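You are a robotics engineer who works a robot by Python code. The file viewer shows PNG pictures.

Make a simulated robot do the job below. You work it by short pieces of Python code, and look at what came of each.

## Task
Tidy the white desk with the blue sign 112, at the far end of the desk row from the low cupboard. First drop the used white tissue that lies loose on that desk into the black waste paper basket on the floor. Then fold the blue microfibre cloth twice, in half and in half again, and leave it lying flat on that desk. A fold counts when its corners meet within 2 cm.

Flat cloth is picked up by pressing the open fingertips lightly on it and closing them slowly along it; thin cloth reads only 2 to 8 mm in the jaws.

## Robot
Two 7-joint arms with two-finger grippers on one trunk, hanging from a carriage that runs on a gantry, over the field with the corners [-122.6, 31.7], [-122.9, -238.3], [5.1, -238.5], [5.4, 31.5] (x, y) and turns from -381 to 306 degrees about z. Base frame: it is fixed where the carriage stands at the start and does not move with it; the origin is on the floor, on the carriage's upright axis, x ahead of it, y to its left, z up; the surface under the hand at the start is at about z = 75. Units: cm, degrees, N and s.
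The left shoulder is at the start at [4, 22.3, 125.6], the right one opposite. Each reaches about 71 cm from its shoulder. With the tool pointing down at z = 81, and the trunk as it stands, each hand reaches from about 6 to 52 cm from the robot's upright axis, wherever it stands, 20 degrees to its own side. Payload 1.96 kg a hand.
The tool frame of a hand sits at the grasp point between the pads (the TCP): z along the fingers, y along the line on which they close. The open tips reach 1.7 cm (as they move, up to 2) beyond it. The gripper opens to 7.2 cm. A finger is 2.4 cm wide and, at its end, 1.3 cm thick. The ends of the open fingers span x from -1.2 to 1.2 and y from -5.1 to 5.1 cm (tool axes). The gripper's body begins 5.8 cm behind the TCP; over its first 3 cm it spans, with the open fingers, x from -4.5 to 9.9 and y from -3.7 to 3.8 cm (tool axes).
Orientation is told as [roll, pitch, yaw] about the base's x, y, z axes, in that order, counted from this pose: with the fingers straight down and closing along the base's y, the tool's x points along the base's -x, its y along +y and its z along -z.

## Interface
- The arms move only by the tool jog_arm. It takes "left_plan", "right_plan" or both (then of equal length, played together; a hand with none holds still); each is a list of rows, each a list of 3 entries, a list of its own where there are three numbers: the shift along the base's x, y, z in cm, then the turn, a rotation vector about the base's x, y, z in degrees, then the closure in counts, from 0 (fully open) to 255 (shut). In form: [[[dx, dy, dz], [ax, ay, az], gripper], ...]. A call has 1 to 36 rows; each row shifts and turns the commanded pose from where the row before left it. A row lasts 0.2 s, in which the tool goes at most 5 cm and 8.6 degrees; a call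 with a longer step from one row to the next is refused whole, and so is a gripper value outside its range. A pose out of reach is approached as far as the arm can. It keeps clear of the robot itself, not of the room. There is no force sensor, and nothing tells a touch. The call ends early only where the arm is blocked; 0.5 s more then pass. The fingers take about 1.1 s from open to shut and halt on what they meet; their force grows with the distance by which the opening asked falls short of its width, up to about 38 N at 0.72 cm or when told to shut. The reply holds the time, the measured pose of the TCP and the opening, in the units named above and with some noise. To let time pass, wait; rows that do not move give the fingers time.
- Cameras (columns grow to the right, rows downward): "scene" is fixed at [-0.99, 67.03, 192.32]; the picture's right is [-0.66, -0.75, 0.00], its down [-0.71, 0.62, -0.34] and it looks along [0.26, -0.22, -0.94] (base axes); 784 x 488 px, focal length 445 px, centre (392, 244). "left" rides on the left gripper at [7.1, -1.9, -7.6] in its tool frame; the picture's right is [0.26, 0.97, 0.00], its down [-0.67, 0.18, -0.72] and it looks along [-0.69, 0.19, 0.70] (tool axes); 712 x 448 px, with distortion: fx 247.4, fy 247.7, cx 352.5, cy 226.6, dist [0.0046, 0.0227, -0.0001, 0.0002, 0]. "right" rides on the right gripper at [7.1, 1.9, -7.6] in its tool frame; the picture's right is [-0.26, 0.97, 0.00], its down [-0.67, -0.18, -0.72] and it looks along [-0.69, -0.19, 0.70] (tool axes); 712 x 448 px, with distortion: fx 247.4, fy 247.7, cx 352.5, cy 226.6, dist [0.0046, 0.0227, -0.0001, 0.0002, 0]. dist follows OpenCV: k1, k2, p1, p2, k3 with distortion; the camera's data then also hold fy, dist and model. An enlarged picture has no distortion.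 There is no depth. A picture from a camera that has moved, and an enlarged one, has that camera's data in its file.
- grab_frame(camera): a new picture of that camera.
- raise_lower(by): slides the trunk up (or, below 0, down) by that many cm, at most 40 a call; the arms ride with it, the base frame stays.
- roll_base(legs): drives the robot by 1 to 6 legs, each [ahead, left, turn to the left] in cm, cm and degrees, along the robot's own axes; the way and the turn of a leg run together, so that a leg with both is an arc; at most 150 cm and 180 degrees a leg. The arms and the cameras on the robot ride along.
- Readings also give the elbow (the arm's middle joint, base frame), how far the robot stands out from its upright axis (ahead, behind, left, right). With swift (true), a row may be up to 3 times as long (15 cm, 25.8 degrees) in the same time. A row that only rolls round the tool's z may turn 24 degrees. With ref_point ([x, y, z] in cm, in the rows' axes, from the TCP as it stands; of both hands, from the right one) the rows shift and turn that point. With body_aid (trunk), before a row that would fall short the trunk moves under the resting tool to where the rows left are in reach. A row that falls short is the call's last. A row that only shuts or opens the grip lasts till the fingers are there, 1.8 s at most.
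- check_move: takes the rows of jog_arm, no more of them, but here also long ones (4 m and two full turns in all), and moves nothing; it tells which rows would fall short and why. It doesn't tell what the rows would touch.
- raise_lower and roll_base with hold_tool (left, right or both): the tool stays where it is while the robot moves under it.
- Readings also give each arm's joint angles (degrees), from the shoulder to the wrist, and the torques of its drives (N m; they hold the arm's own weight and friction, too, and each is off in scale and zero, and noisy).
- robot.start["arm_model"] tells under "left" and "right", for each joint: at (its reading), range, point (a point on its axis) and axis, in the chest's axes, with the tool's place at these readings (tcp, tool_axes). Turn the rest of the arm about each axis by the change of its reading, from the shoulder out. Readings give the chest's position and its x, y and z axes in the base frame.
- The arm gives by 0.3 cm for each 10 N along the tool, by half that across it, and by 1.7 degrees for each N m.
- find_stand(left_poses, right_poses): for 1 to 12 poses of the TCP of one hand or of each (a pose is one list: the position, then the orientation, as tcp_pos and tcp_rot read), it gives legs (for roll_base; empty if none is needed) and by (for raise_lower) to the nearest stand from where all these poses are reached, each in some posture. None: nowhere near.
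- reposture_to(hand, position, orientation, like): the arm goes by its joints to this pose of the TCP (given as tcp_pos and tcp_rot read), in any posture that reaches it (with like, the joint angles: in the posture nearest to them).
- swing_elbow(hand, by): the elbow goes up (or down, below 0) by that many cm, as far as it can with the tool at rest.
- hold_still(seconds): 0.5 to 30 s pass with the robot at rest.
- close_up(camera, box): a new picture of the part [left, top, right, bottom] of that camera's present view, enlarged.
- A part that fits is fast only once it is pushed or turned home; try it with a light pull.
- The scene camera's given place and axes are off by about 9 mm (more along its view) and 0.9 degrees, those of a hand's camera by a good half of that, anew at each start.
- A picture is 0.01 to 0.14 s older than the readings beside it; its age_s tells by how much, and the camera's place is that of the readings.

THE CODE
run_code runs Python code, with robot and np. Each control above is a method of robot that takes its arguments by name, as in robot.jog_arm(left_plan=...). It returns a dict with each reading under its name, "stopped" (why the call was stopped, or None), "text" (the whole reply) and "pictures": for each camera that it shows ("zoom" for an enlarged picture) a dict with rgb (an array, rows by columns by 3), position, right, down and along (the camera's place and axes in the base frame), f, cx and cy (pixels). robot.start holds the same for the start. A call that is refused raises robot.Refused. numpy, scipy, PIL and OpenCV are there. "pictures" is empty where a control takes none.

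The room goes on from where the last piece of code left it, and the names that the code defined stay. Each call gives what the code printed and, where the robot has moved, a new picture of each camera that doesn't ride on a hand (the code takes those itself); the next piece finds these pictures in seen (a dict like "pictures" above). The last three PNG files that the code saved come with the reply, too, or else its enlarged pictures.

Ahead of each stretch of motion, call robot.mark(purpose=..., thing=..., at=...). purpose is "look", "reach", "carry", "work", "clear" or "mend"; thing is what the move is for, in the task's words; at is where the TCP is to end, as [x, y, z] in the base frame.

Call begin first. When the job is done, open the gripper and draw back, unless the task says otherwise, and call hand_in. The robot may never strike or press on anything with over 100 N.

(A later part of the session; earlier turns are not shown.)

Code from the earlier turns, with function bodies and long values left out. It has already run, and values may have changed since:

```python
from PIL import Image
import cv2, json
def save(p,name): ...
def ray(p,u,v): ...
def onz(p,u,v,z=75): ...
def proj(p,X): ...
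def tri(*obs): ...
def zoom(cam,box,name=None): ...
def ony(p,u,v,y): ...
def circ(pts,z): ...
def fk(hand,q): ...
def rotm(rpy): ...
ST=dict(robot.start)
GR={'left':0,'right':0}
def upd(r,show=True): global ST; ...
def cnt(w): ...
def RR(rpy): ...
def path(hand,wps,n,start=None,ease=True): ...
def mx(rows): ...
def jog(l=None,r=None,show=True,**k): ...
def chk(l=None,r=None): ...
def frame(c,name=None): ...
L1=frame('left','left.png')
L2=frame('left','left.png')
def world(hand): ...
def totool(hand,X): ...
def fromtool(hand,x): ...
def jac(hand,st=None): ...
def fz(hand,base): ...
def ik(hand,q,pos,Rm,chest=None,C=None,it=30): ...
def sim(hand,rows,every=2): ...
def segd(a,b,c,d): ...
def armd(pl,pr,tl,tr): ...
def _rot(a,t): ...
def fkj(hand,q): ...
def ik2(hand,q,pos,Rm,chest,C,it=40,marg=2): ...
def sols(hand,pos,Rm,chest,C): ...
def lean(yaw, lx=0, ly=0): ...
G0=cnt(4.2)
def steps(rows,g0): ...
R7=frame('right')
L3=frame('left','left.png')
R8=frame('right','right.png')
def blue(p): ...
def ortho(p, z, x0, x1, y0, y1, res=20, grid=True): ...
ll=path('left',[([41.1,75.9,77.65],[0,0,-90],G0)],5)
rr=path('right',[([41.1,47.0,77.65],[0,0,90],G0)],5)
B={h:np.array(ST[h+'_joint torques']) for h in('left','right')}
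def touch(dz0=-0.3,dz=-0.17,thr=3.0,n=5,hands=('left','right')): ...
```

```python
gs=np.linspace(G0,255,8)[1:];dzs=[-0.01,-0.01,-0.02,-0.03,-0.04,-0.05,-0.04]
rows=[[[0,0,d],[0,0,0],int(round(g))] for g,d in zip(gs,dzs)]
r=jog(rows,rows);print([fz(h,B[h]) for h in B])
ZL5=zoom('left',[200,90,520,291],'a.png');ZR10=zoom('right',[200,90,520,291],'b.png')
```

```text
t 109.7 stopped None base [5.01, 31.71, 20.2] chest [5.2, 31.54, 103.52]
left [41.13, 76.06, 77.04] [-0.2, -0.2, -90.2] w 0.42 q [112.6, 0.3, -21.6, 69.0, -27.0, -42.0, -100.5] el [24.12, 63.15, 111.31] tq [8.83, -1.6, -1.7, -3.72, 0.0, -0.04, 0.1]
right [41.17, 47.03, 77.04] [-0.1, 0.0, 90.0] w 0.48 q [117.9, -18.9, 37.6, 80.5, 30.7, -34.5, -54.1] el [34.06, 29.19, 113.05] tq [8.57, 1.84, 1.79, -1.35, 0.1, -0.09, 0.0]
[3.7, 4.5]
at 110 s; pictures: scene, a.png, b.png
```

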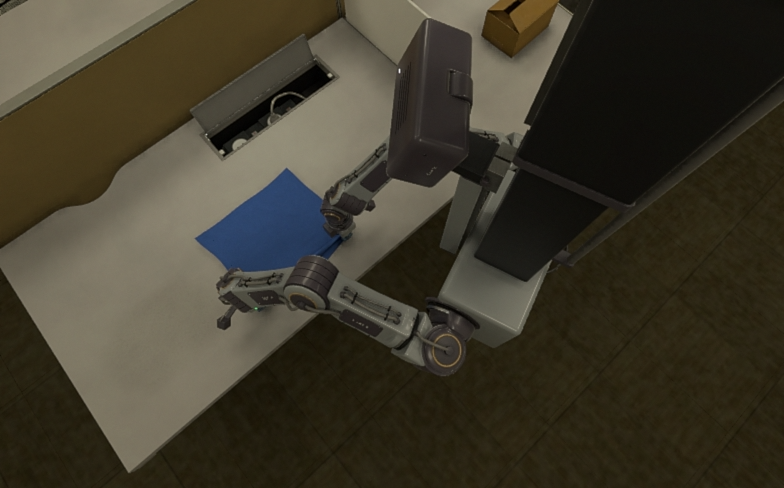

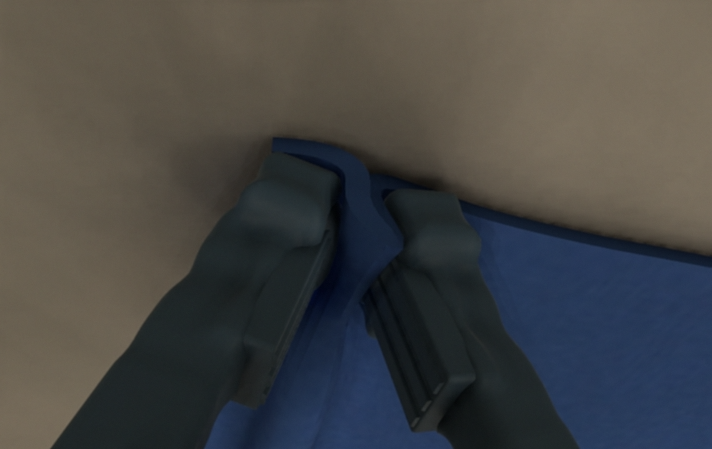

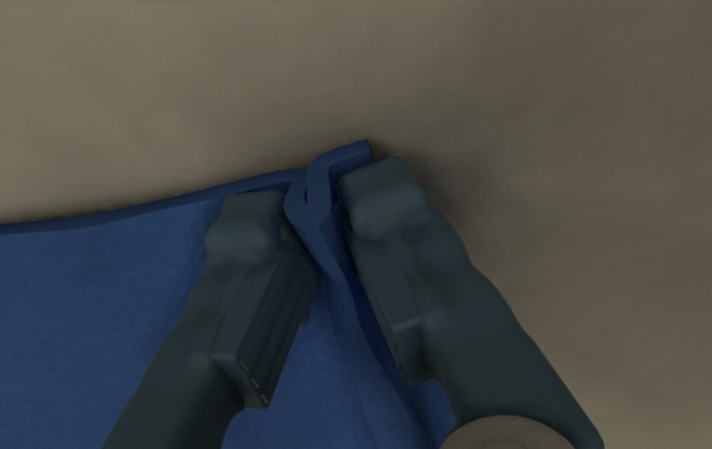

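```python
def both(wps,n,ease=True):
    # wps: list of shifts (from the present poses), same for both hands
    out=[]
    for h in('left','right'):
        p=np.array(ST[h+'_tcp_pos'],float)
        out.append(path(h,[(p+np.array(w),None,None) for w in wps],n,ease=ease))
    return out
ll,rr=both([(-1.5,-1,7),(-5,-6,19),(-8.6,-11.1,27.8)],16)
o=chk(ll,rr)
assert o['text'].count('every row is in reach')>=1 and 'short' not in o['text']
robot.mark(purpose='work',thing='blue microfibre cloth',at=[32.5,35.9,104.8])
jog(ll,rr)
L4=frame('left','left.png');R9=frame('right','right.png')
```

```text
L step (np.float64(2.45), np.float64(0.0))
R step (np.float64(2.45), np.float64(0.0))
every row is in reach
t 113.5 stopped None base [5.01, 31.71, 20.2] chest [5.13, 31.51, 103.57]
left [32.4, 64.81, 104.7] [0.0, 0.0, -90.0] w 0.42 q [168.2, -11.8, -18.1, 100.2, -40.1, -66.9, -88.2] el [10.1, 52.29, 128.44] tq [6.23, 0.75, -1.83, -5.91, -0.09, -0.14, 0.1]
right [32.4, 35.89, 104.52] [0.0, 0.0, 90.0] w 0.48 q [163.8, 12.0, 62.8, 110.7, 50.0, -63.6, -55.1] el [25.78, 12.4, 128.3] tq [5.9, 1.84, 2.01, -3.16, 0.18, -0.2, -0.03]
at 115 s; pictures: scene, left.png, right.png
```

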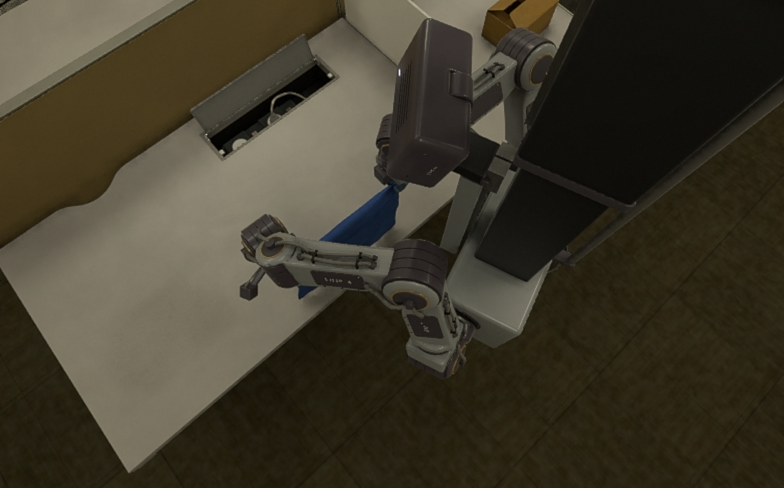

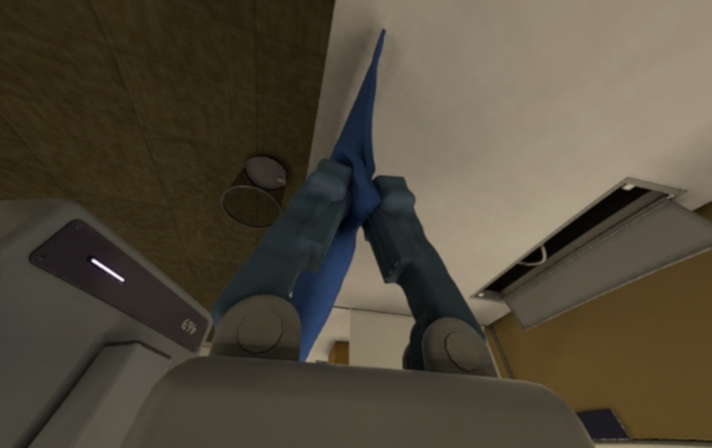

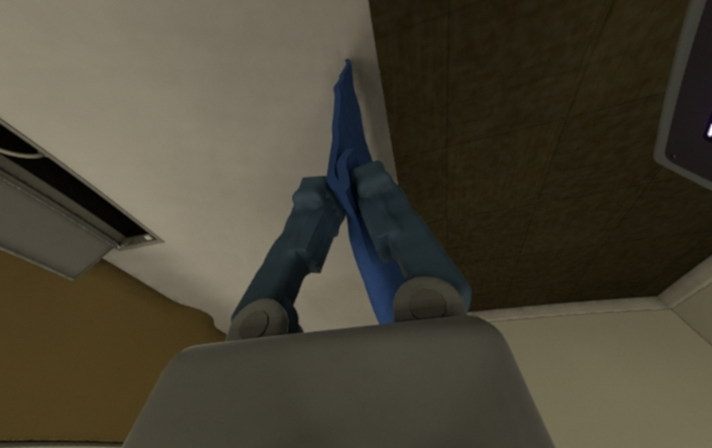

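```python
Za=zoom('left',[320,10,440,170]);Zb=zoom('right',[290,40,410,200]);Zs=zoom('scene',[270,170,430,310],'s.png');Zg=zoom('left',[560,395,650,448],'g.png')
print(Za['rgb'].shape)
Image.fromarray(np.clip(np.hstack([Za['rgb'],Zb['rgb']])*1.5,0,255).astype(np.uint8)).save('a.png')
S2=frame('scene')
print(tri((L4,385,29),(S2,299,299)),onz(L4,385,29),onz(R9,347,59))
```

```text
(449, 712, 3)
(array([35.53, 68.19, 74.86]), [0.14, 0.14]) [35.44 68.33 75.  ] [33.13 35.78 75.  ]
at 115 s; pictures: s.png, g.png, a.png
```

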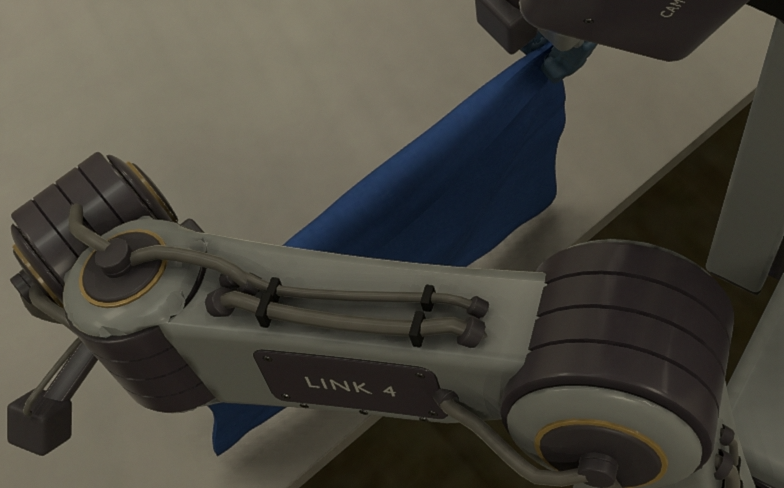

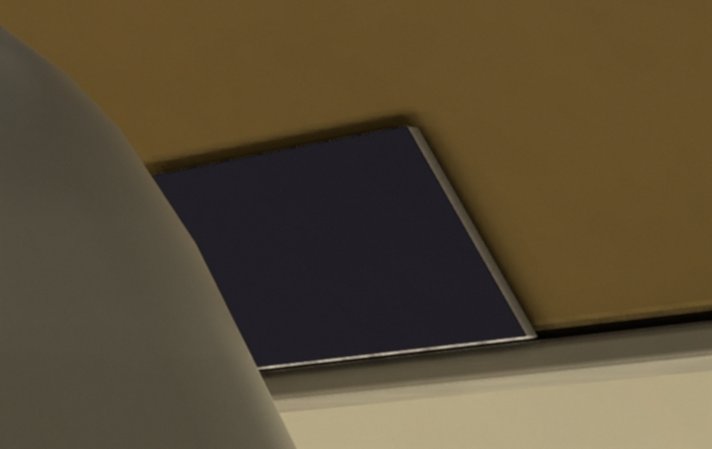

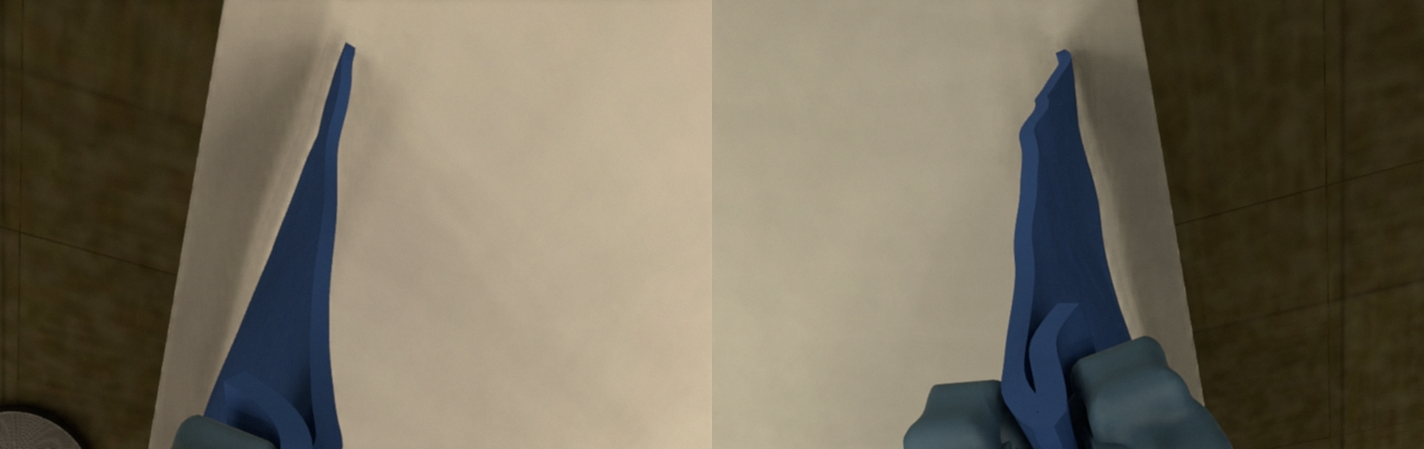

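```python
rows=[[[-0.1,0,1.0],[0,0,0],255]]*2
o=chk(rows,rows);assert 'short' not in o['text']
jog(rows,rows)
Za=zoom('left',[300,10,420,170]);Zb=zoom('right',[290,20,410,180]);Zs=zoom('scene',[270,170,430,310],'s.png')
Image.fromarray(np.clip(np.hstack([Za['rgb'],Zb['rgb']])*1.5,0,255).astype(np.uint8)).save('a.png')
```

```text
L step (np.float64(1.0), np.float64(0.0))
R step (np.float64(1.0), np.float64(0.0))
every row is in reach
t 116.2 stopped None base [5.01, 31.71, 20.2] chest [5.13, 31.51, 103.57]
left [32.12, 65.0, 106.7] [0.0, 0.0, -90.0] w 0.42 q [169.5, -9.6, -17.1, 97.1, -40.7, -71.2, -86.5] el [9.18, 52.99, 128.65] tq [5.73, 0.34, -1.47, -6.44, -0.03, -0.12, 0.21]
right [32.23, 35.94, 106.42] [0.0, 0.0, 90.0] w 0.48 q [165.1, 11.2, 63.8, 106.9, 54.6, -67.3, -59.4] el [24.93, 12.38, 128.49] tq [6.11, 1.94, 1.5, -3.28, 0.18, -0.21, -0.05]
at 117 s; pictures: scene, s.png, a.png
```

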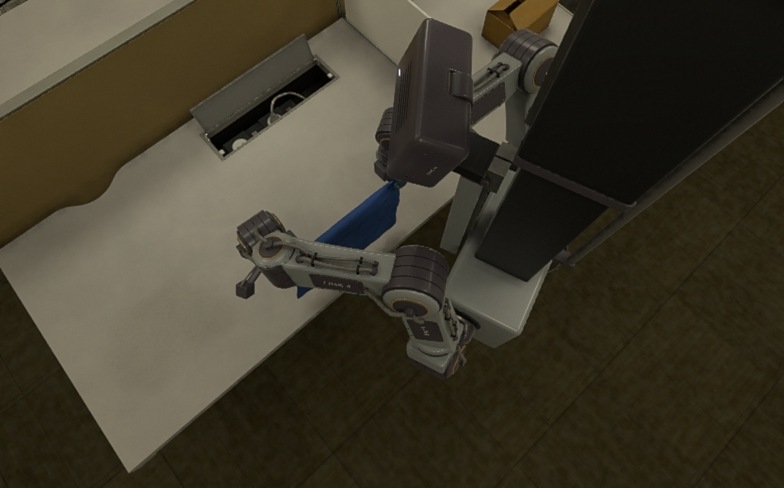

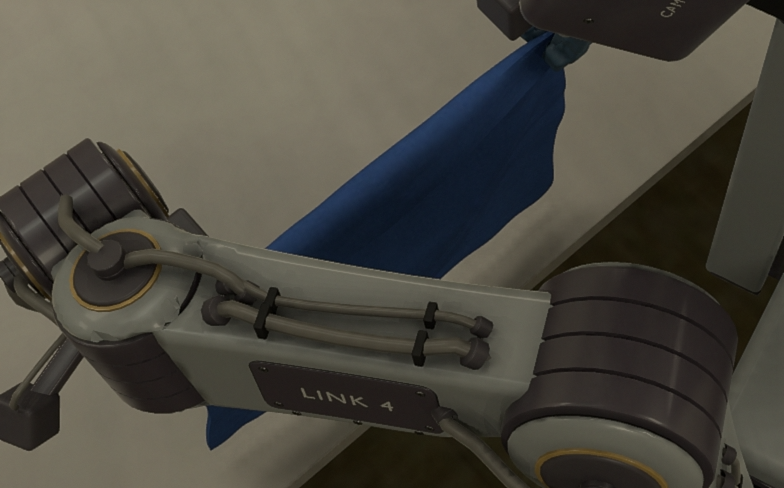

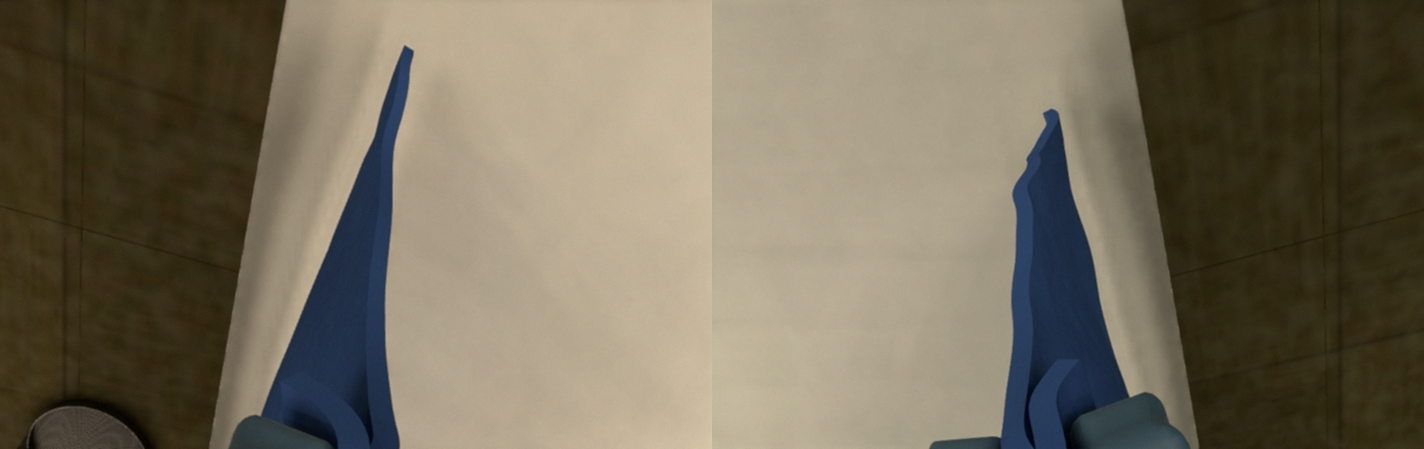

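```python
print(tri((Za,407,47),(Zs,211,450)),tri((Zb,338,110),(Zs,553,178)))
Zc=zoom('scene',[370,180,420,230],'s.png')
ll,rr=both([(-2.0,0,-1.2),(0,0,-3.0),(5.5,0,-4.8),(12.5,0,-9.0)],14)
o=chk(ll,rr)
```

```text
(array([34.2 , 68.37, 79.56]), [0.16, 0.16]) (array([33.2 , 35.24, 81.28]), [0.15, 0.15])
L step (np.float64(1.8), np.float64(0.0))
R step (np.float64(1.8), np.float64(0.0))
every row is in reach
at 117 s; pictures: scene, s.png
```

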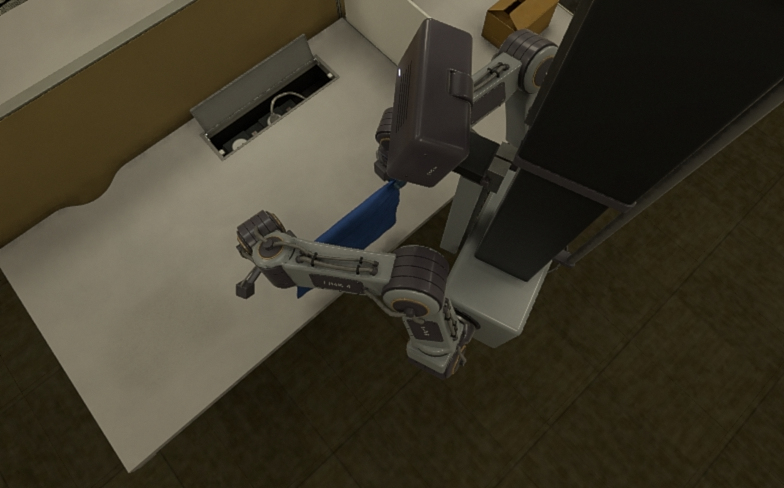

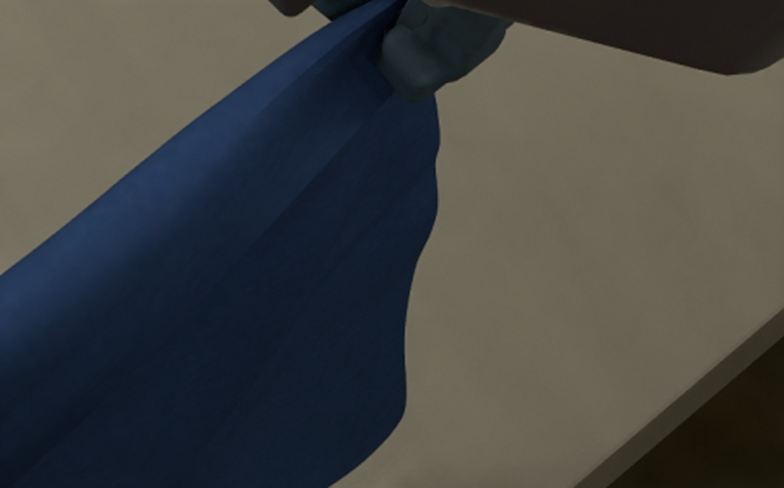

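```python
ll,rr=both([(-1.5,0,-1.6),(0.3,0,-3.8),(5.5,0,-5.5),(12.5,0,-9.8)],14)
o=chk(ll,rr);assert 'short' not in o['text']
robot.mark(purpose='work',thing='blue microfibre cloth',at=[44.7,35.9,96.7])
jog(ll,rr)
L5=frame('left','left.png');R10=frame('right','right.png');Zs=zoom('scene',[240,160,440,320],'s.png')
```

```text
L step (np.float64(1.82), np.float64(0.0))
R step (np.float64(1.82), np.float64(0.0))
every row is in reach
t 120.1 stopped None base [5.01, 31.71, 20.2] chest [5.08, 31.46, 103.55]
left [44.69, 64.98, 97.01] [0.0, 0.0, -90.0] w 0.42 q [138.4, -8.9, -12.3, 69.4, -38.1, -65.7, -78.1] el [20.4, 56.78, 121.01] tq [8.98, 1.29, -1.48, -6.28, 0.1, -0.13, 0.14]
right [44.74, 35.77, 96.89] [0.0, 0.1, 90.0] w 0.48 q [145.5, 8.3, 47.6, 96.2, 52.8, -51.2, -75.9] el [32.23, 16.0, 124.4] tq [9.32, 1.66, 3.33, -2.35, 0.14, 0.06, 0.07]
at 120 s; pictures: scene, left.png, right.png, s.png
```

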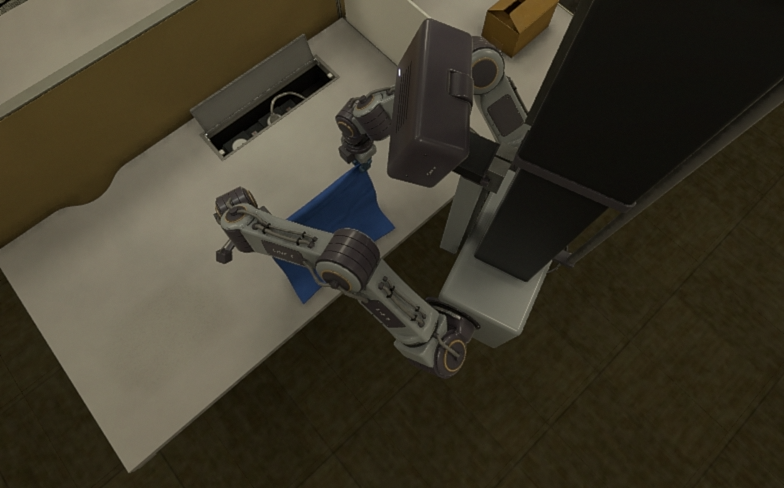

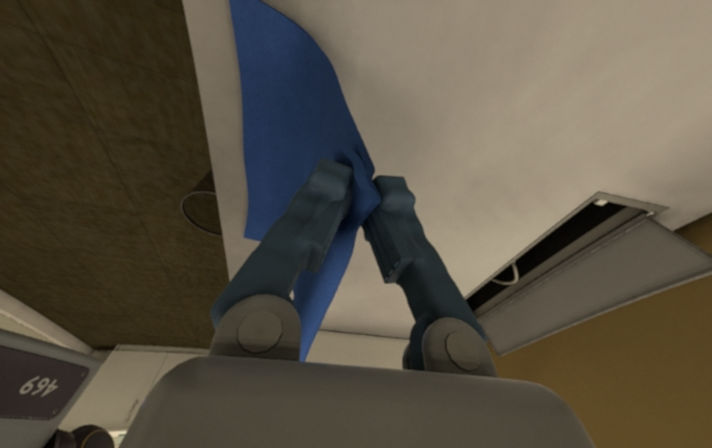

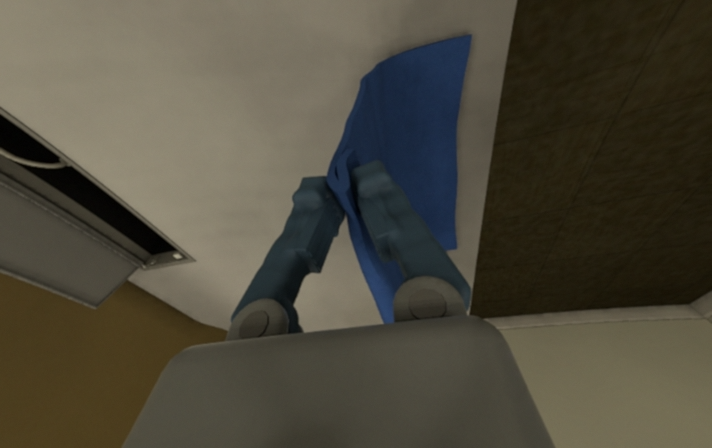

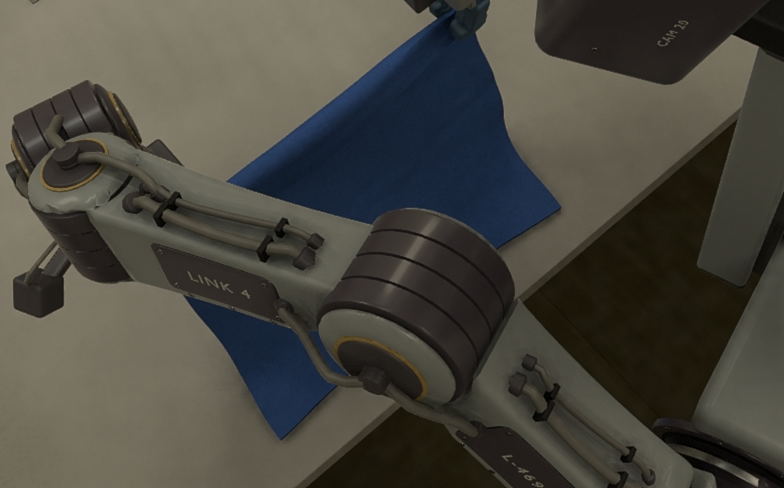

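```python
print('right corner',onz(R10,471,34,75.2),onz(L5,245,238,75.2),onz(Zs,561,210,75.2))
print('left corner',onz(R10,456,249,75.2),onz(L5,229,0,75.2),onz(Zs,281,439,75.2))
Image.fromarray(np.vstack([ortho(L5,75.2,28,52,30,72,16),ortho(R10,75.2,28,52,30,72,16)])).save('o.png')
```

```text
right corner [33.49 35.66 75.2 ] [32.94 35.64 75.2 ] [33.59 35.31 75.2 ]
left corner [33.86 68.17 75.2 ] [32.99 67.35 75.2 ] [33.62 67.97 75.2 ]
at 120 s; pictures: o.png
```

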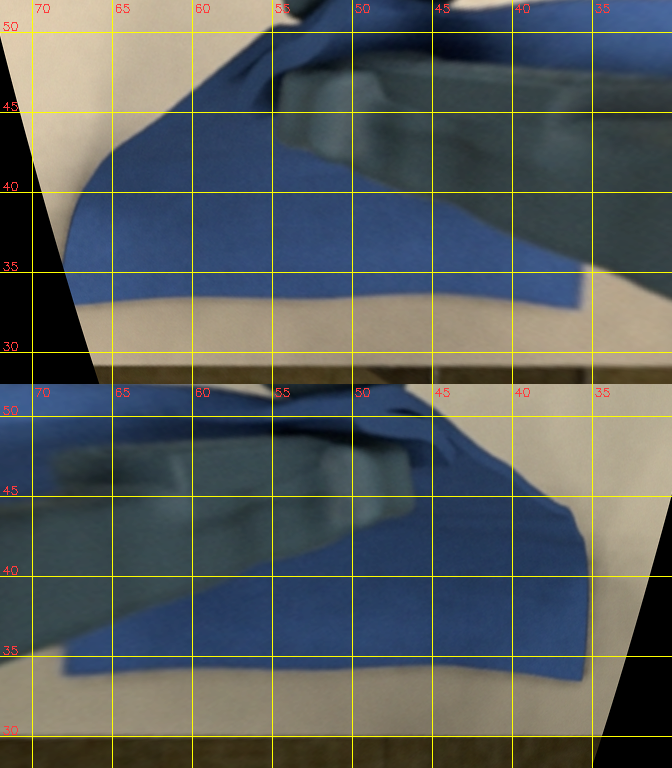

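```python
def xz(yl,yr,pts,n):
    return (path('left',[([x,yl,z],None,None) for x,z in pts],n),path('right',[([x,yr,z],None,None) for x,z in pts],n))
ll,rr=xz(66.3,37.4,[(48.6,92.3),(50.4,88.3),(49.5,86.0),(46,84.8),(42,82.2),(39.6,79.2)],18)
o=chk(ll,rr);assert 'short' not in o['text']
robot.mark(purpose='work',thing='blue microfibre cloth',at=[38.7,37.4,77.6])
jog(ll,rr)
L6=frame('left','left.png');R11=frame('right','right.png');Zs=zoom('scene',[240,160,440,320],'s.png')
```

```text
L step (np.float64(1.86), np.float64(0.0))
R step (np.float64(1.86), np.float64(0.0))
every row is in reach
t 124.6 stopped None base [5.01, 31.71, 20.2] chest [5.1, 31.47, 103.54]
left [39.66, 66.13, 79.02] [0.0, 0.0, -90.0] w 0.38 q [125.4, -13.6, -15.7, 91.3, -24.8, -33.1, -94.3] el [24.11, 56.36, 116.19] tq [8.94, 0.08, -2.51, -4.1, -0.08, -0.08, 0.12]
right [39.66, 37.52, 79.14] [-0.1, 0.1, 90.0] w 0.48 q [122.0, 3.6, 47.9, 107.8, 44.0, -19.7, -59.6] el [38.24, 20.48, 115.9] tq [10.23, 1.39, 4.67, -1.14, 0.06, -0.11, -0.03]
at 125 s; pictures: scene, left.png, right.png, s.png
```

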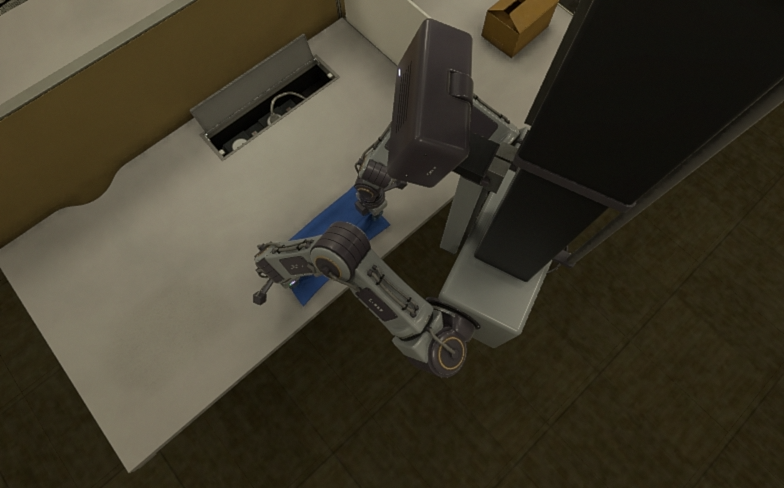

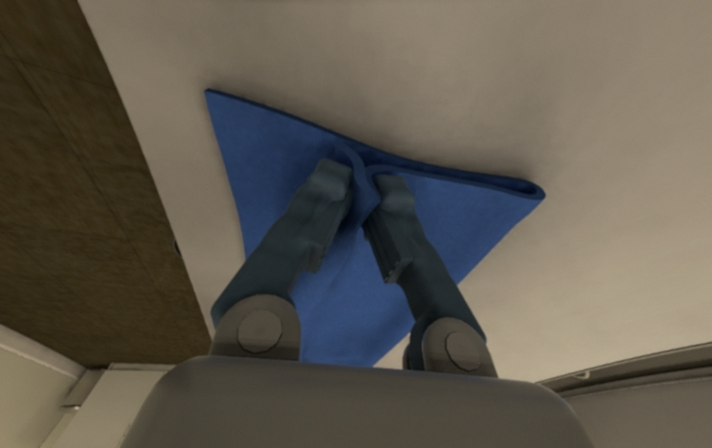

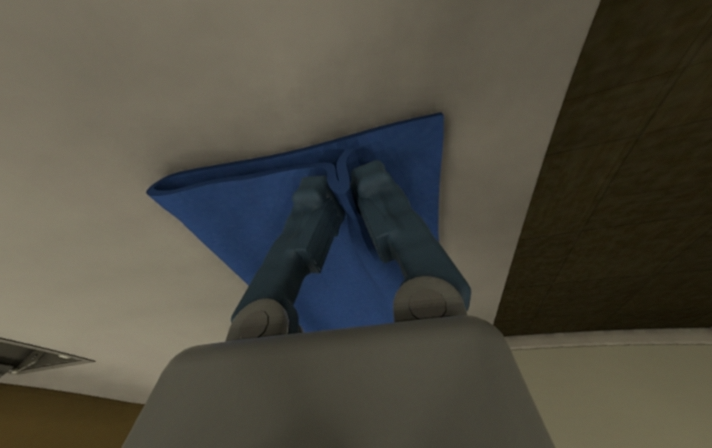

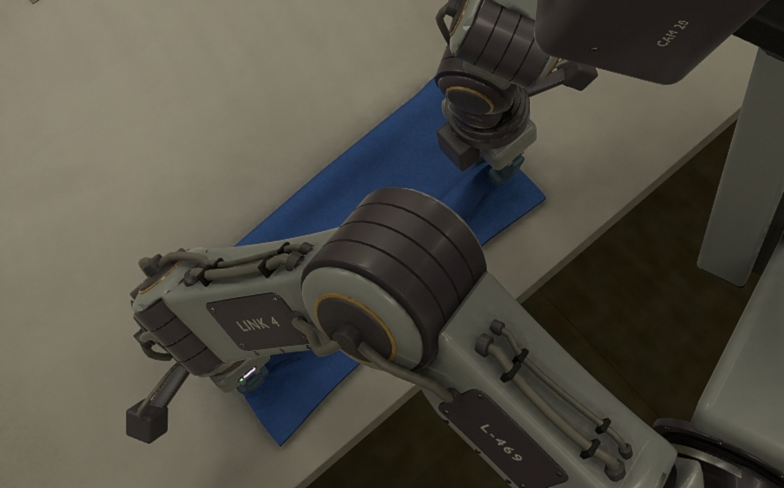

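```python
print('R lower',onz(R11,443,114,75.1),'crease',onz(R11,146,191,75.5),'scene',onz(Zs,546,198,75.2))
print('L lower',onz(L6,205,90,75.1),'crease',onz(L6,546,196,75.5),'scene',onz(Zs,280,445,75.2))
Image.fromarray(np.hstack([ortho(L6,75.3,28,54,58,74,24),ortho(R11,75.3,28,54,31,47,24)])).save('o.png')
Za=zoom('left',[190,60,560,260],'a.png');Zb=zoom('right',[130,80,480,260],'b.png')
```

```text
R lower [34.75 35.78 75.1 ] crease [50.89 35.63 75.5 ] scene [35.42 35.56 75.2 ]
L lower [32.65 68.11 75.1 ] crease [50.75 67.39 75.5 ] scene [33.26 68.36 75.2 ]
at 125 s; pictures: o.png, a.png, b.png
```

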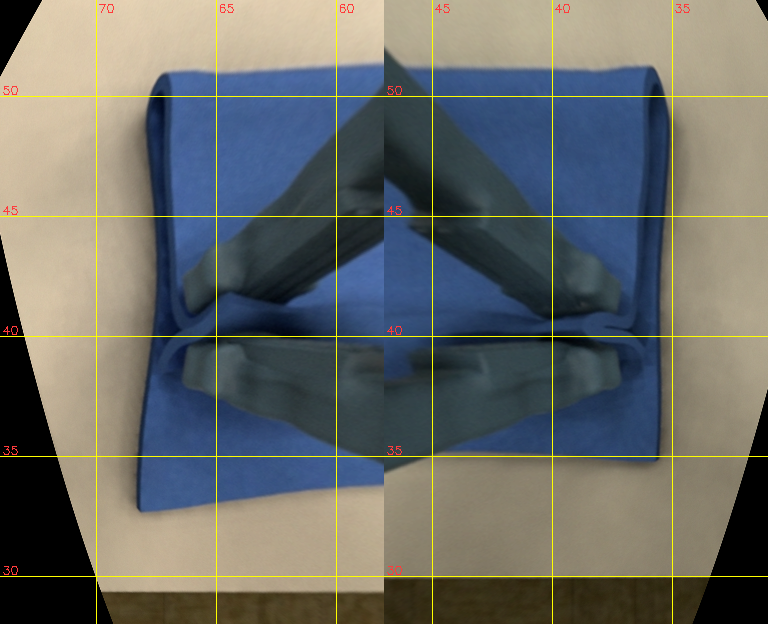

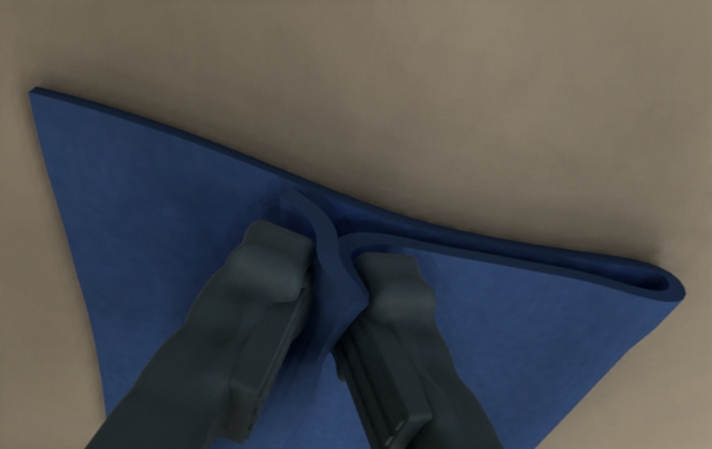

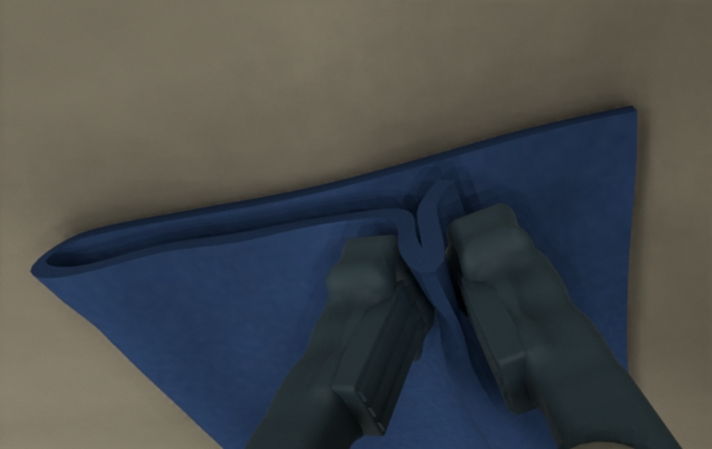

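```python
def br(a,k=2.4): return np.clip(a.astype(float)*k,0,255).astype(np.uint8)
Za=zoom('left',[300,125,430,245]);Zb=zoom('right',[280,125,410,245])
Image.fromarray(br(Za['rgb'])).save('a.png');Image.fromarray(br(Zb['rgb'])).save('b.png')
Image.fromarray(br(np.hstack([cv2.resize(ZL5['rgb'][100:340,230:500],None,fx=2,fy=2),cv2.resize(ZR10['rgb'][100:340,180:450],None,fx=2,fy=2)]),2.8)).save('c.png')
```

```text
at 125 s; pictures: a.png, b.png, c.png
```

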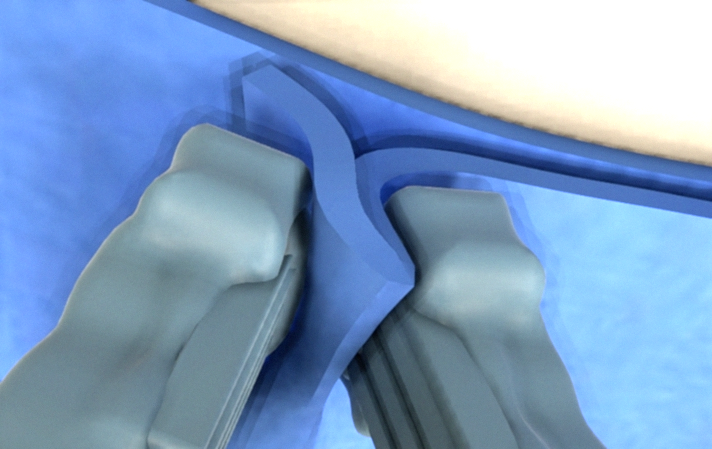

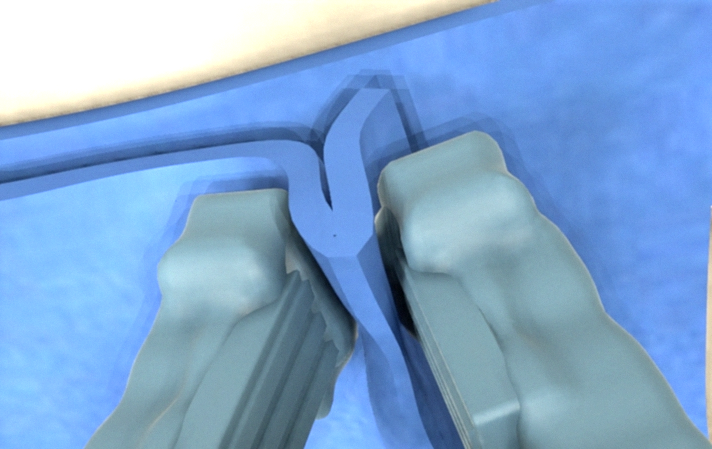

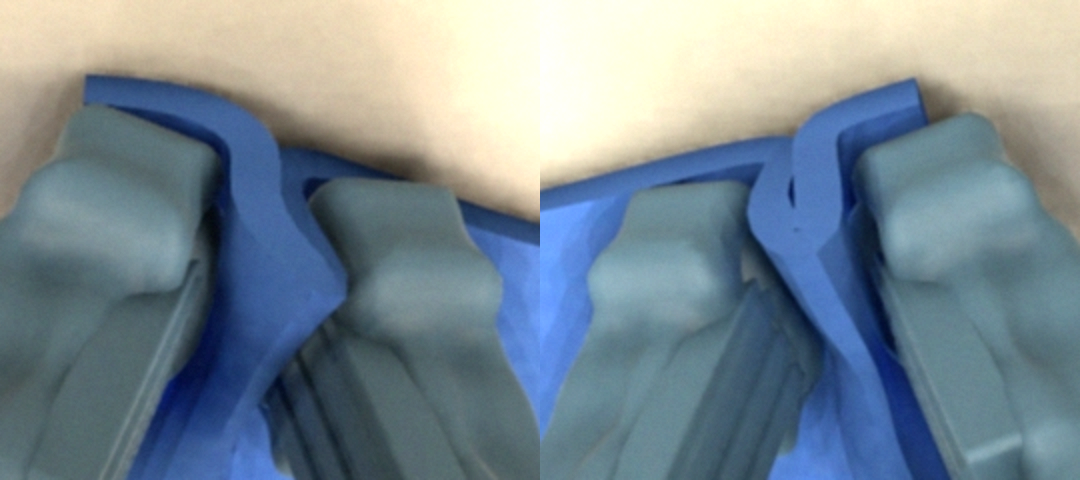

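```python
ll=path('left',[([38.3,66.2,78.8],None,None),([38.35,66.2,77.75],None,None)],5)
rr=path('right',[([39.7,37.5,78.8],None,None),([39.85,37.5,77.75],None,None)],5)
jog(ll,rr,show=False)
B={h:np.array(ST[h+'_joint torques']) for h in('left','right')}
print(ST['left_tcp_pos'],ST['right_tcp_pos'])
touch(dz0=-0.3,dz=-0.15,thr=2.2,n=4)
Za=zoom('left',[190,60,560,260]);Zb=zoom('right',[130,80,500,280])
Image.fromarray(br(Za['rgb'],1.6)).save('a.png');Image.fromarray(br(Zb['rgb'],1.6)).save('b.png')
```

```text
[38.37, 66.26, 77.96] [39.8, 37.38, 77.79]
left -0.3 [38.26, 66.16, 77.57] [0.0, 0.0, -90.0] F 1.0
right -0.3 [39.62, 37.46, 77.5] [-0.1, 0.1, 90.0] F 0.3
left -0.45 [38.3, 66.31, 77.58] [0.0, 0.0, -90.0] F 1.4
right -0.45 [39.75, 37.5, 77.5] [-0.1, 0.1, 90.0] F 1.1
left -0.6 [38.34, 66.25, 77.58] [0.1, 0.0, -90.0] F 2.7
right -0.6 [39.93, 37.52, 77.52] [-0.1, 0.1, 90.0] F 4.1
at 128 s; pictures: scene, a.png, b.png
```

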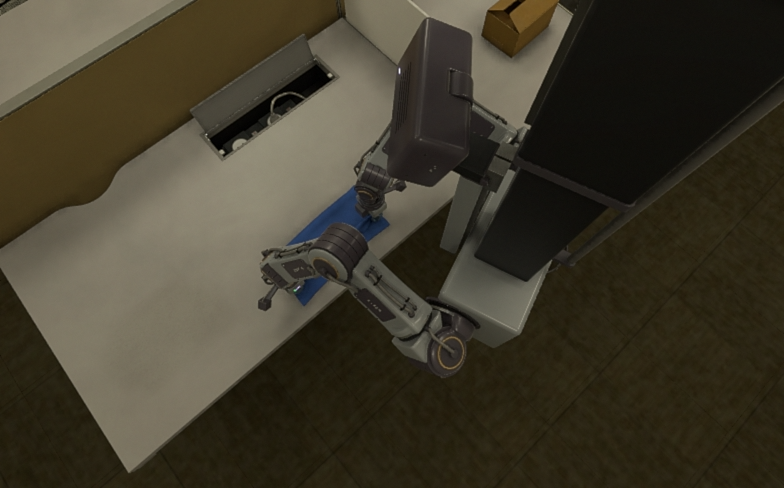

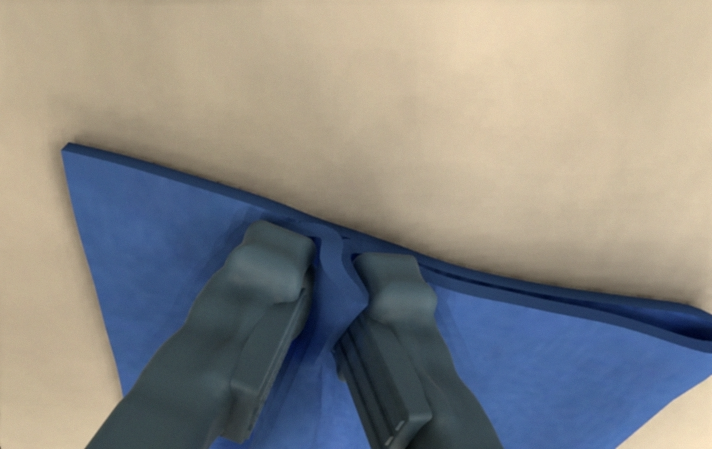

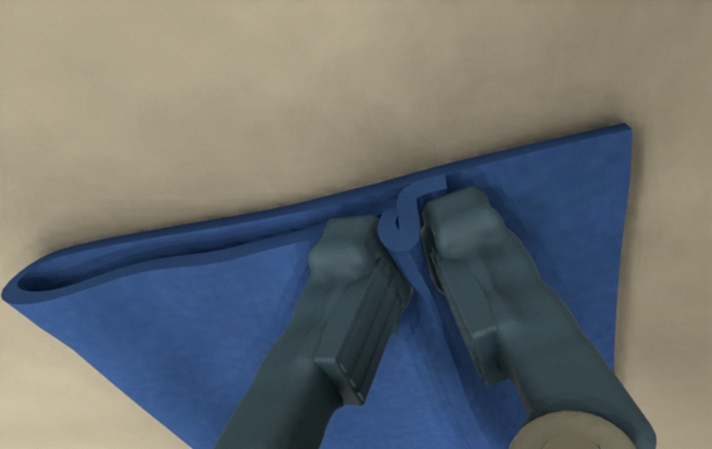

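```python
ws=[0.45,0.95,1.5,2.05,2.6,3.15,3.7,4.2];dzs=[0.05,0.05,0.04,0.03,0.02,0.01,0]
rows=[[[-(ws[i+1]-ws[i])/2,0,dzs[i]],[0,0,0],cnt(ws[i+1])] for i in range(7)]
robot.mark(purpose='work',thing='blue microfibre cloth',at=[38,37.5,77.7])
jog(rows,rows);print([fz(h,B[h]) for h in B])
Za=zoom('left',[190,60,560,260]);Zb=zoom('right',[130,80,500,280])
Image.fromarray(br(Za['rgb'],1.6)).save('a.png');Image.fromarray(br(Zb['rgb'],1.6)).save('b.png')
```

```text
t 129.3 stopped None base [5.01, 31.71, 20.2] chest [5.21, 31.51, 103.52]
left [36.54, 66.32, 77.54] [0.1, 0.0, -90.1] w 4.26 q [126.9, -12.3, -14.1, 99.9, -21.0, -26.6, -99.4] el [23.42, 56.8, 116.66] tq [7.89, 0.85, -1.95, -2.71, 0.08, -0.23, 0.16]
right [38.06, 37.38, 77.54] [-0.4, 0.1, 90.0] w 4.22 q [120.1, 2.3, 47.9, 110.2, 43.2, -15.7, -56.8] el [38.46, 21.07, 115.28] tq [8.39, 0.77, 3.54, 0.08, 0.05, -0.56, 0.05]
[2.5, 3.9]
at 129 s; pictures: scene, a.png, b.png
```

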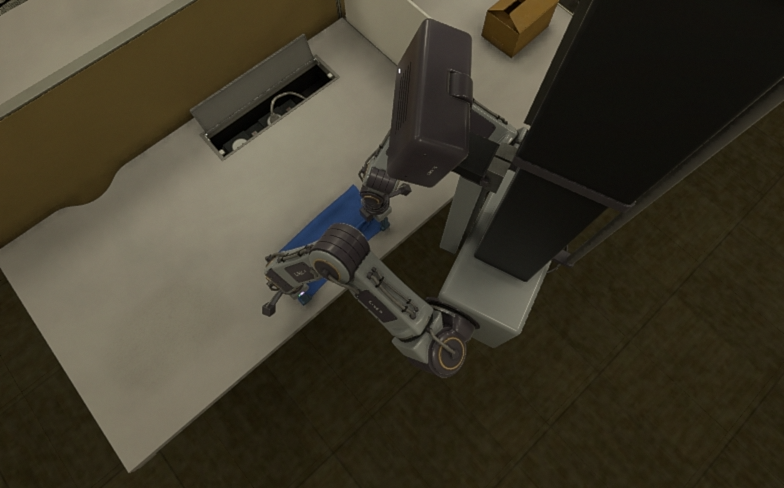

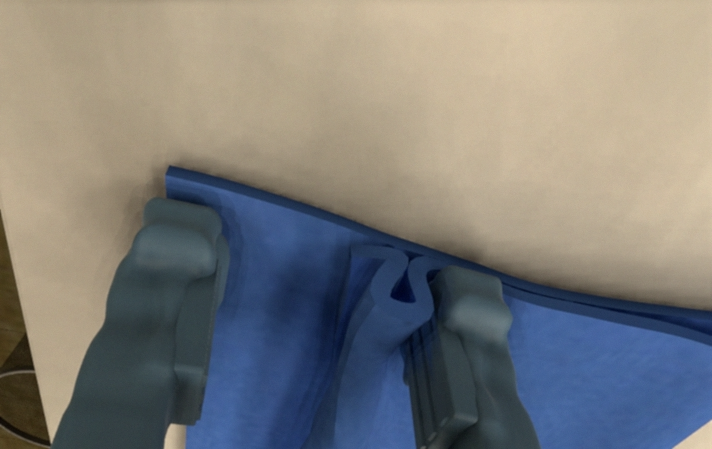

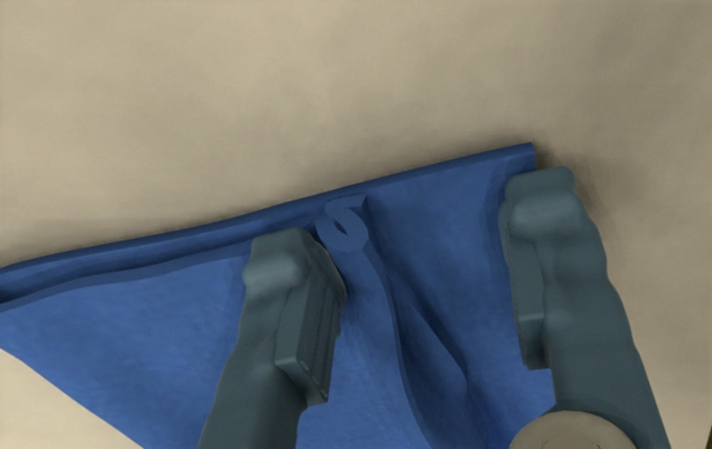

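```python
print('L tail end',onz(Za,352,246,75.45),'foot',onz(Za,405,255,75.6),'lower corner',onz(Za,168,166,75.05),'near finger in/out',onz(Za,220,208,75.55),onz(Za,150,197,75.55),'far in',onz(Za,440,268,75.55))
print('R tail end',onz(Zb,364,198,75.45),'foot',onz(Zb,330,203,75.6),'lower corner',onz(Zb,534,143,75.05),'near finger in/out',onz(Zb,508,177,75.55),onz(Zb,570,166,75.55),'far in',onz(Zb,303,229,75.55))
Zc=zoom('left',[330,140,470,300]);Zd=zoom('right',[250,140,390,300])
Image.fromarray(br(Zc['rgb'])).save('a.png');Image.fromarray(br(Zd['rgb'])).save('b.png')
Zs=zoom('scene',[270,170,410,310],'s.png')
```

```text
L tail end [37.01 67.72 75.45] foot [38.23 67.9  75.6 ] lower corner [32.76 68.34 75.05] near finger in/out [33.96 67.95 75.55] [32.52 67.83 75.55] far in [39.19 67.74 75.55]
R tail end [39.11 35.66 75.45] foot [39.85 35.5  75.6 ] lower corner [35.2  35.56 75.05] near finger in/out [35.87 35.93 75.55] [34.56 36.01 75.55] far in [40.79 36.02 75.55]
at 129 s; pictures: a.png, b.png, s.png
```

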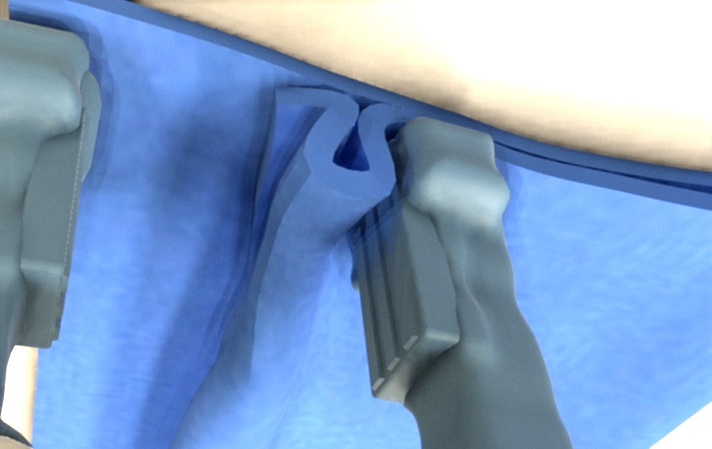

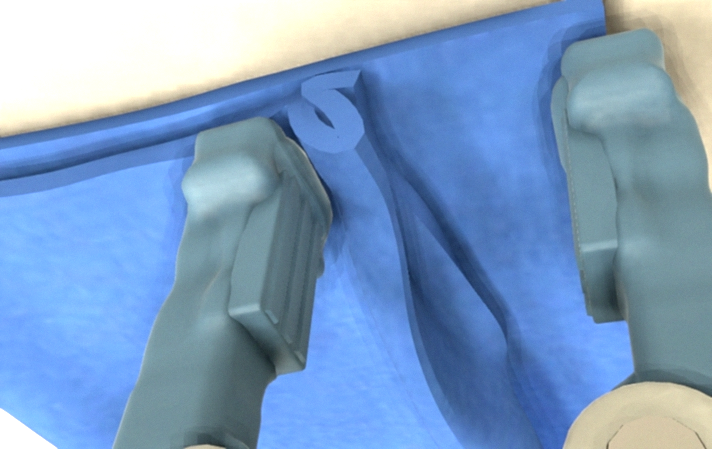

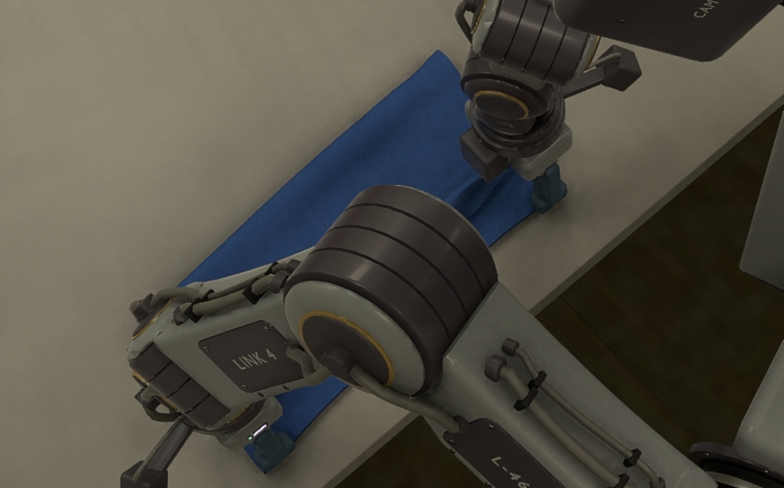

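```python
robot.mark(purpose='mend',thing='blue microfibre cloth',at=[42.3,37.3,77.55])
g=GR['left']
def mk(dx,dy): return [[[0.1,0,0.65],[0,0,0],g],[[dx*0.35,dy/2,0.1],[0,0,0],g],[[dx*0.4,dy/2,0],[0,0,0],g],[[dx*0.25-0.1,0,0],[0,0,0],g],[[0,0,-0.2],[0,0,0],g]]
jog(mk(4.25,0.1),mk(4.3,-0.15),show=False)
B={h:np.array(ST[h+'_joint torques']) for h in('left','right')}
print(ST['left_tcp_pos'],ST['right_tcp_pos'])
touch(dz0=-0.45,dz=-0.15,thr=2.8,n=4)
Za=zoom('left',[190,80,500,275]);Zb=zoom('right',[220,80,530,275])
Image.fromarray(br(Za['rgb'],2)).save('a.png');Image.fromarray(br(Zb['rgb'],2)).save('b.png')
```

```text
[40.56, 66.41, 77.98] [42.1, 37.29, 78.04]
left -0.45 [40.58, 66.38, 77.66] [0.0, 0.0, -90.1] F 1.7
right -0.45 [42.09, 37.33, 77.63] [0.1, 0.1, 90.1] F 1.9
left -0.6 [40.8, 66.46, 77.62] [0.0, 0.0, -90.1] F 2.8
right -0.6 [42.11, 37.33, 77.49] [0.1, 0.1, 90.1] F 2.2
left -0.75 [40.71, 66.45, 77.47] [0.0, 0.0, -90.1] F 4.5
right -0.75 [42.1, 37.32, 77.44] [-0.1, 0.0, 90.0] F 6.1
at 132 s; pictures: scene, a.png, b.png
```

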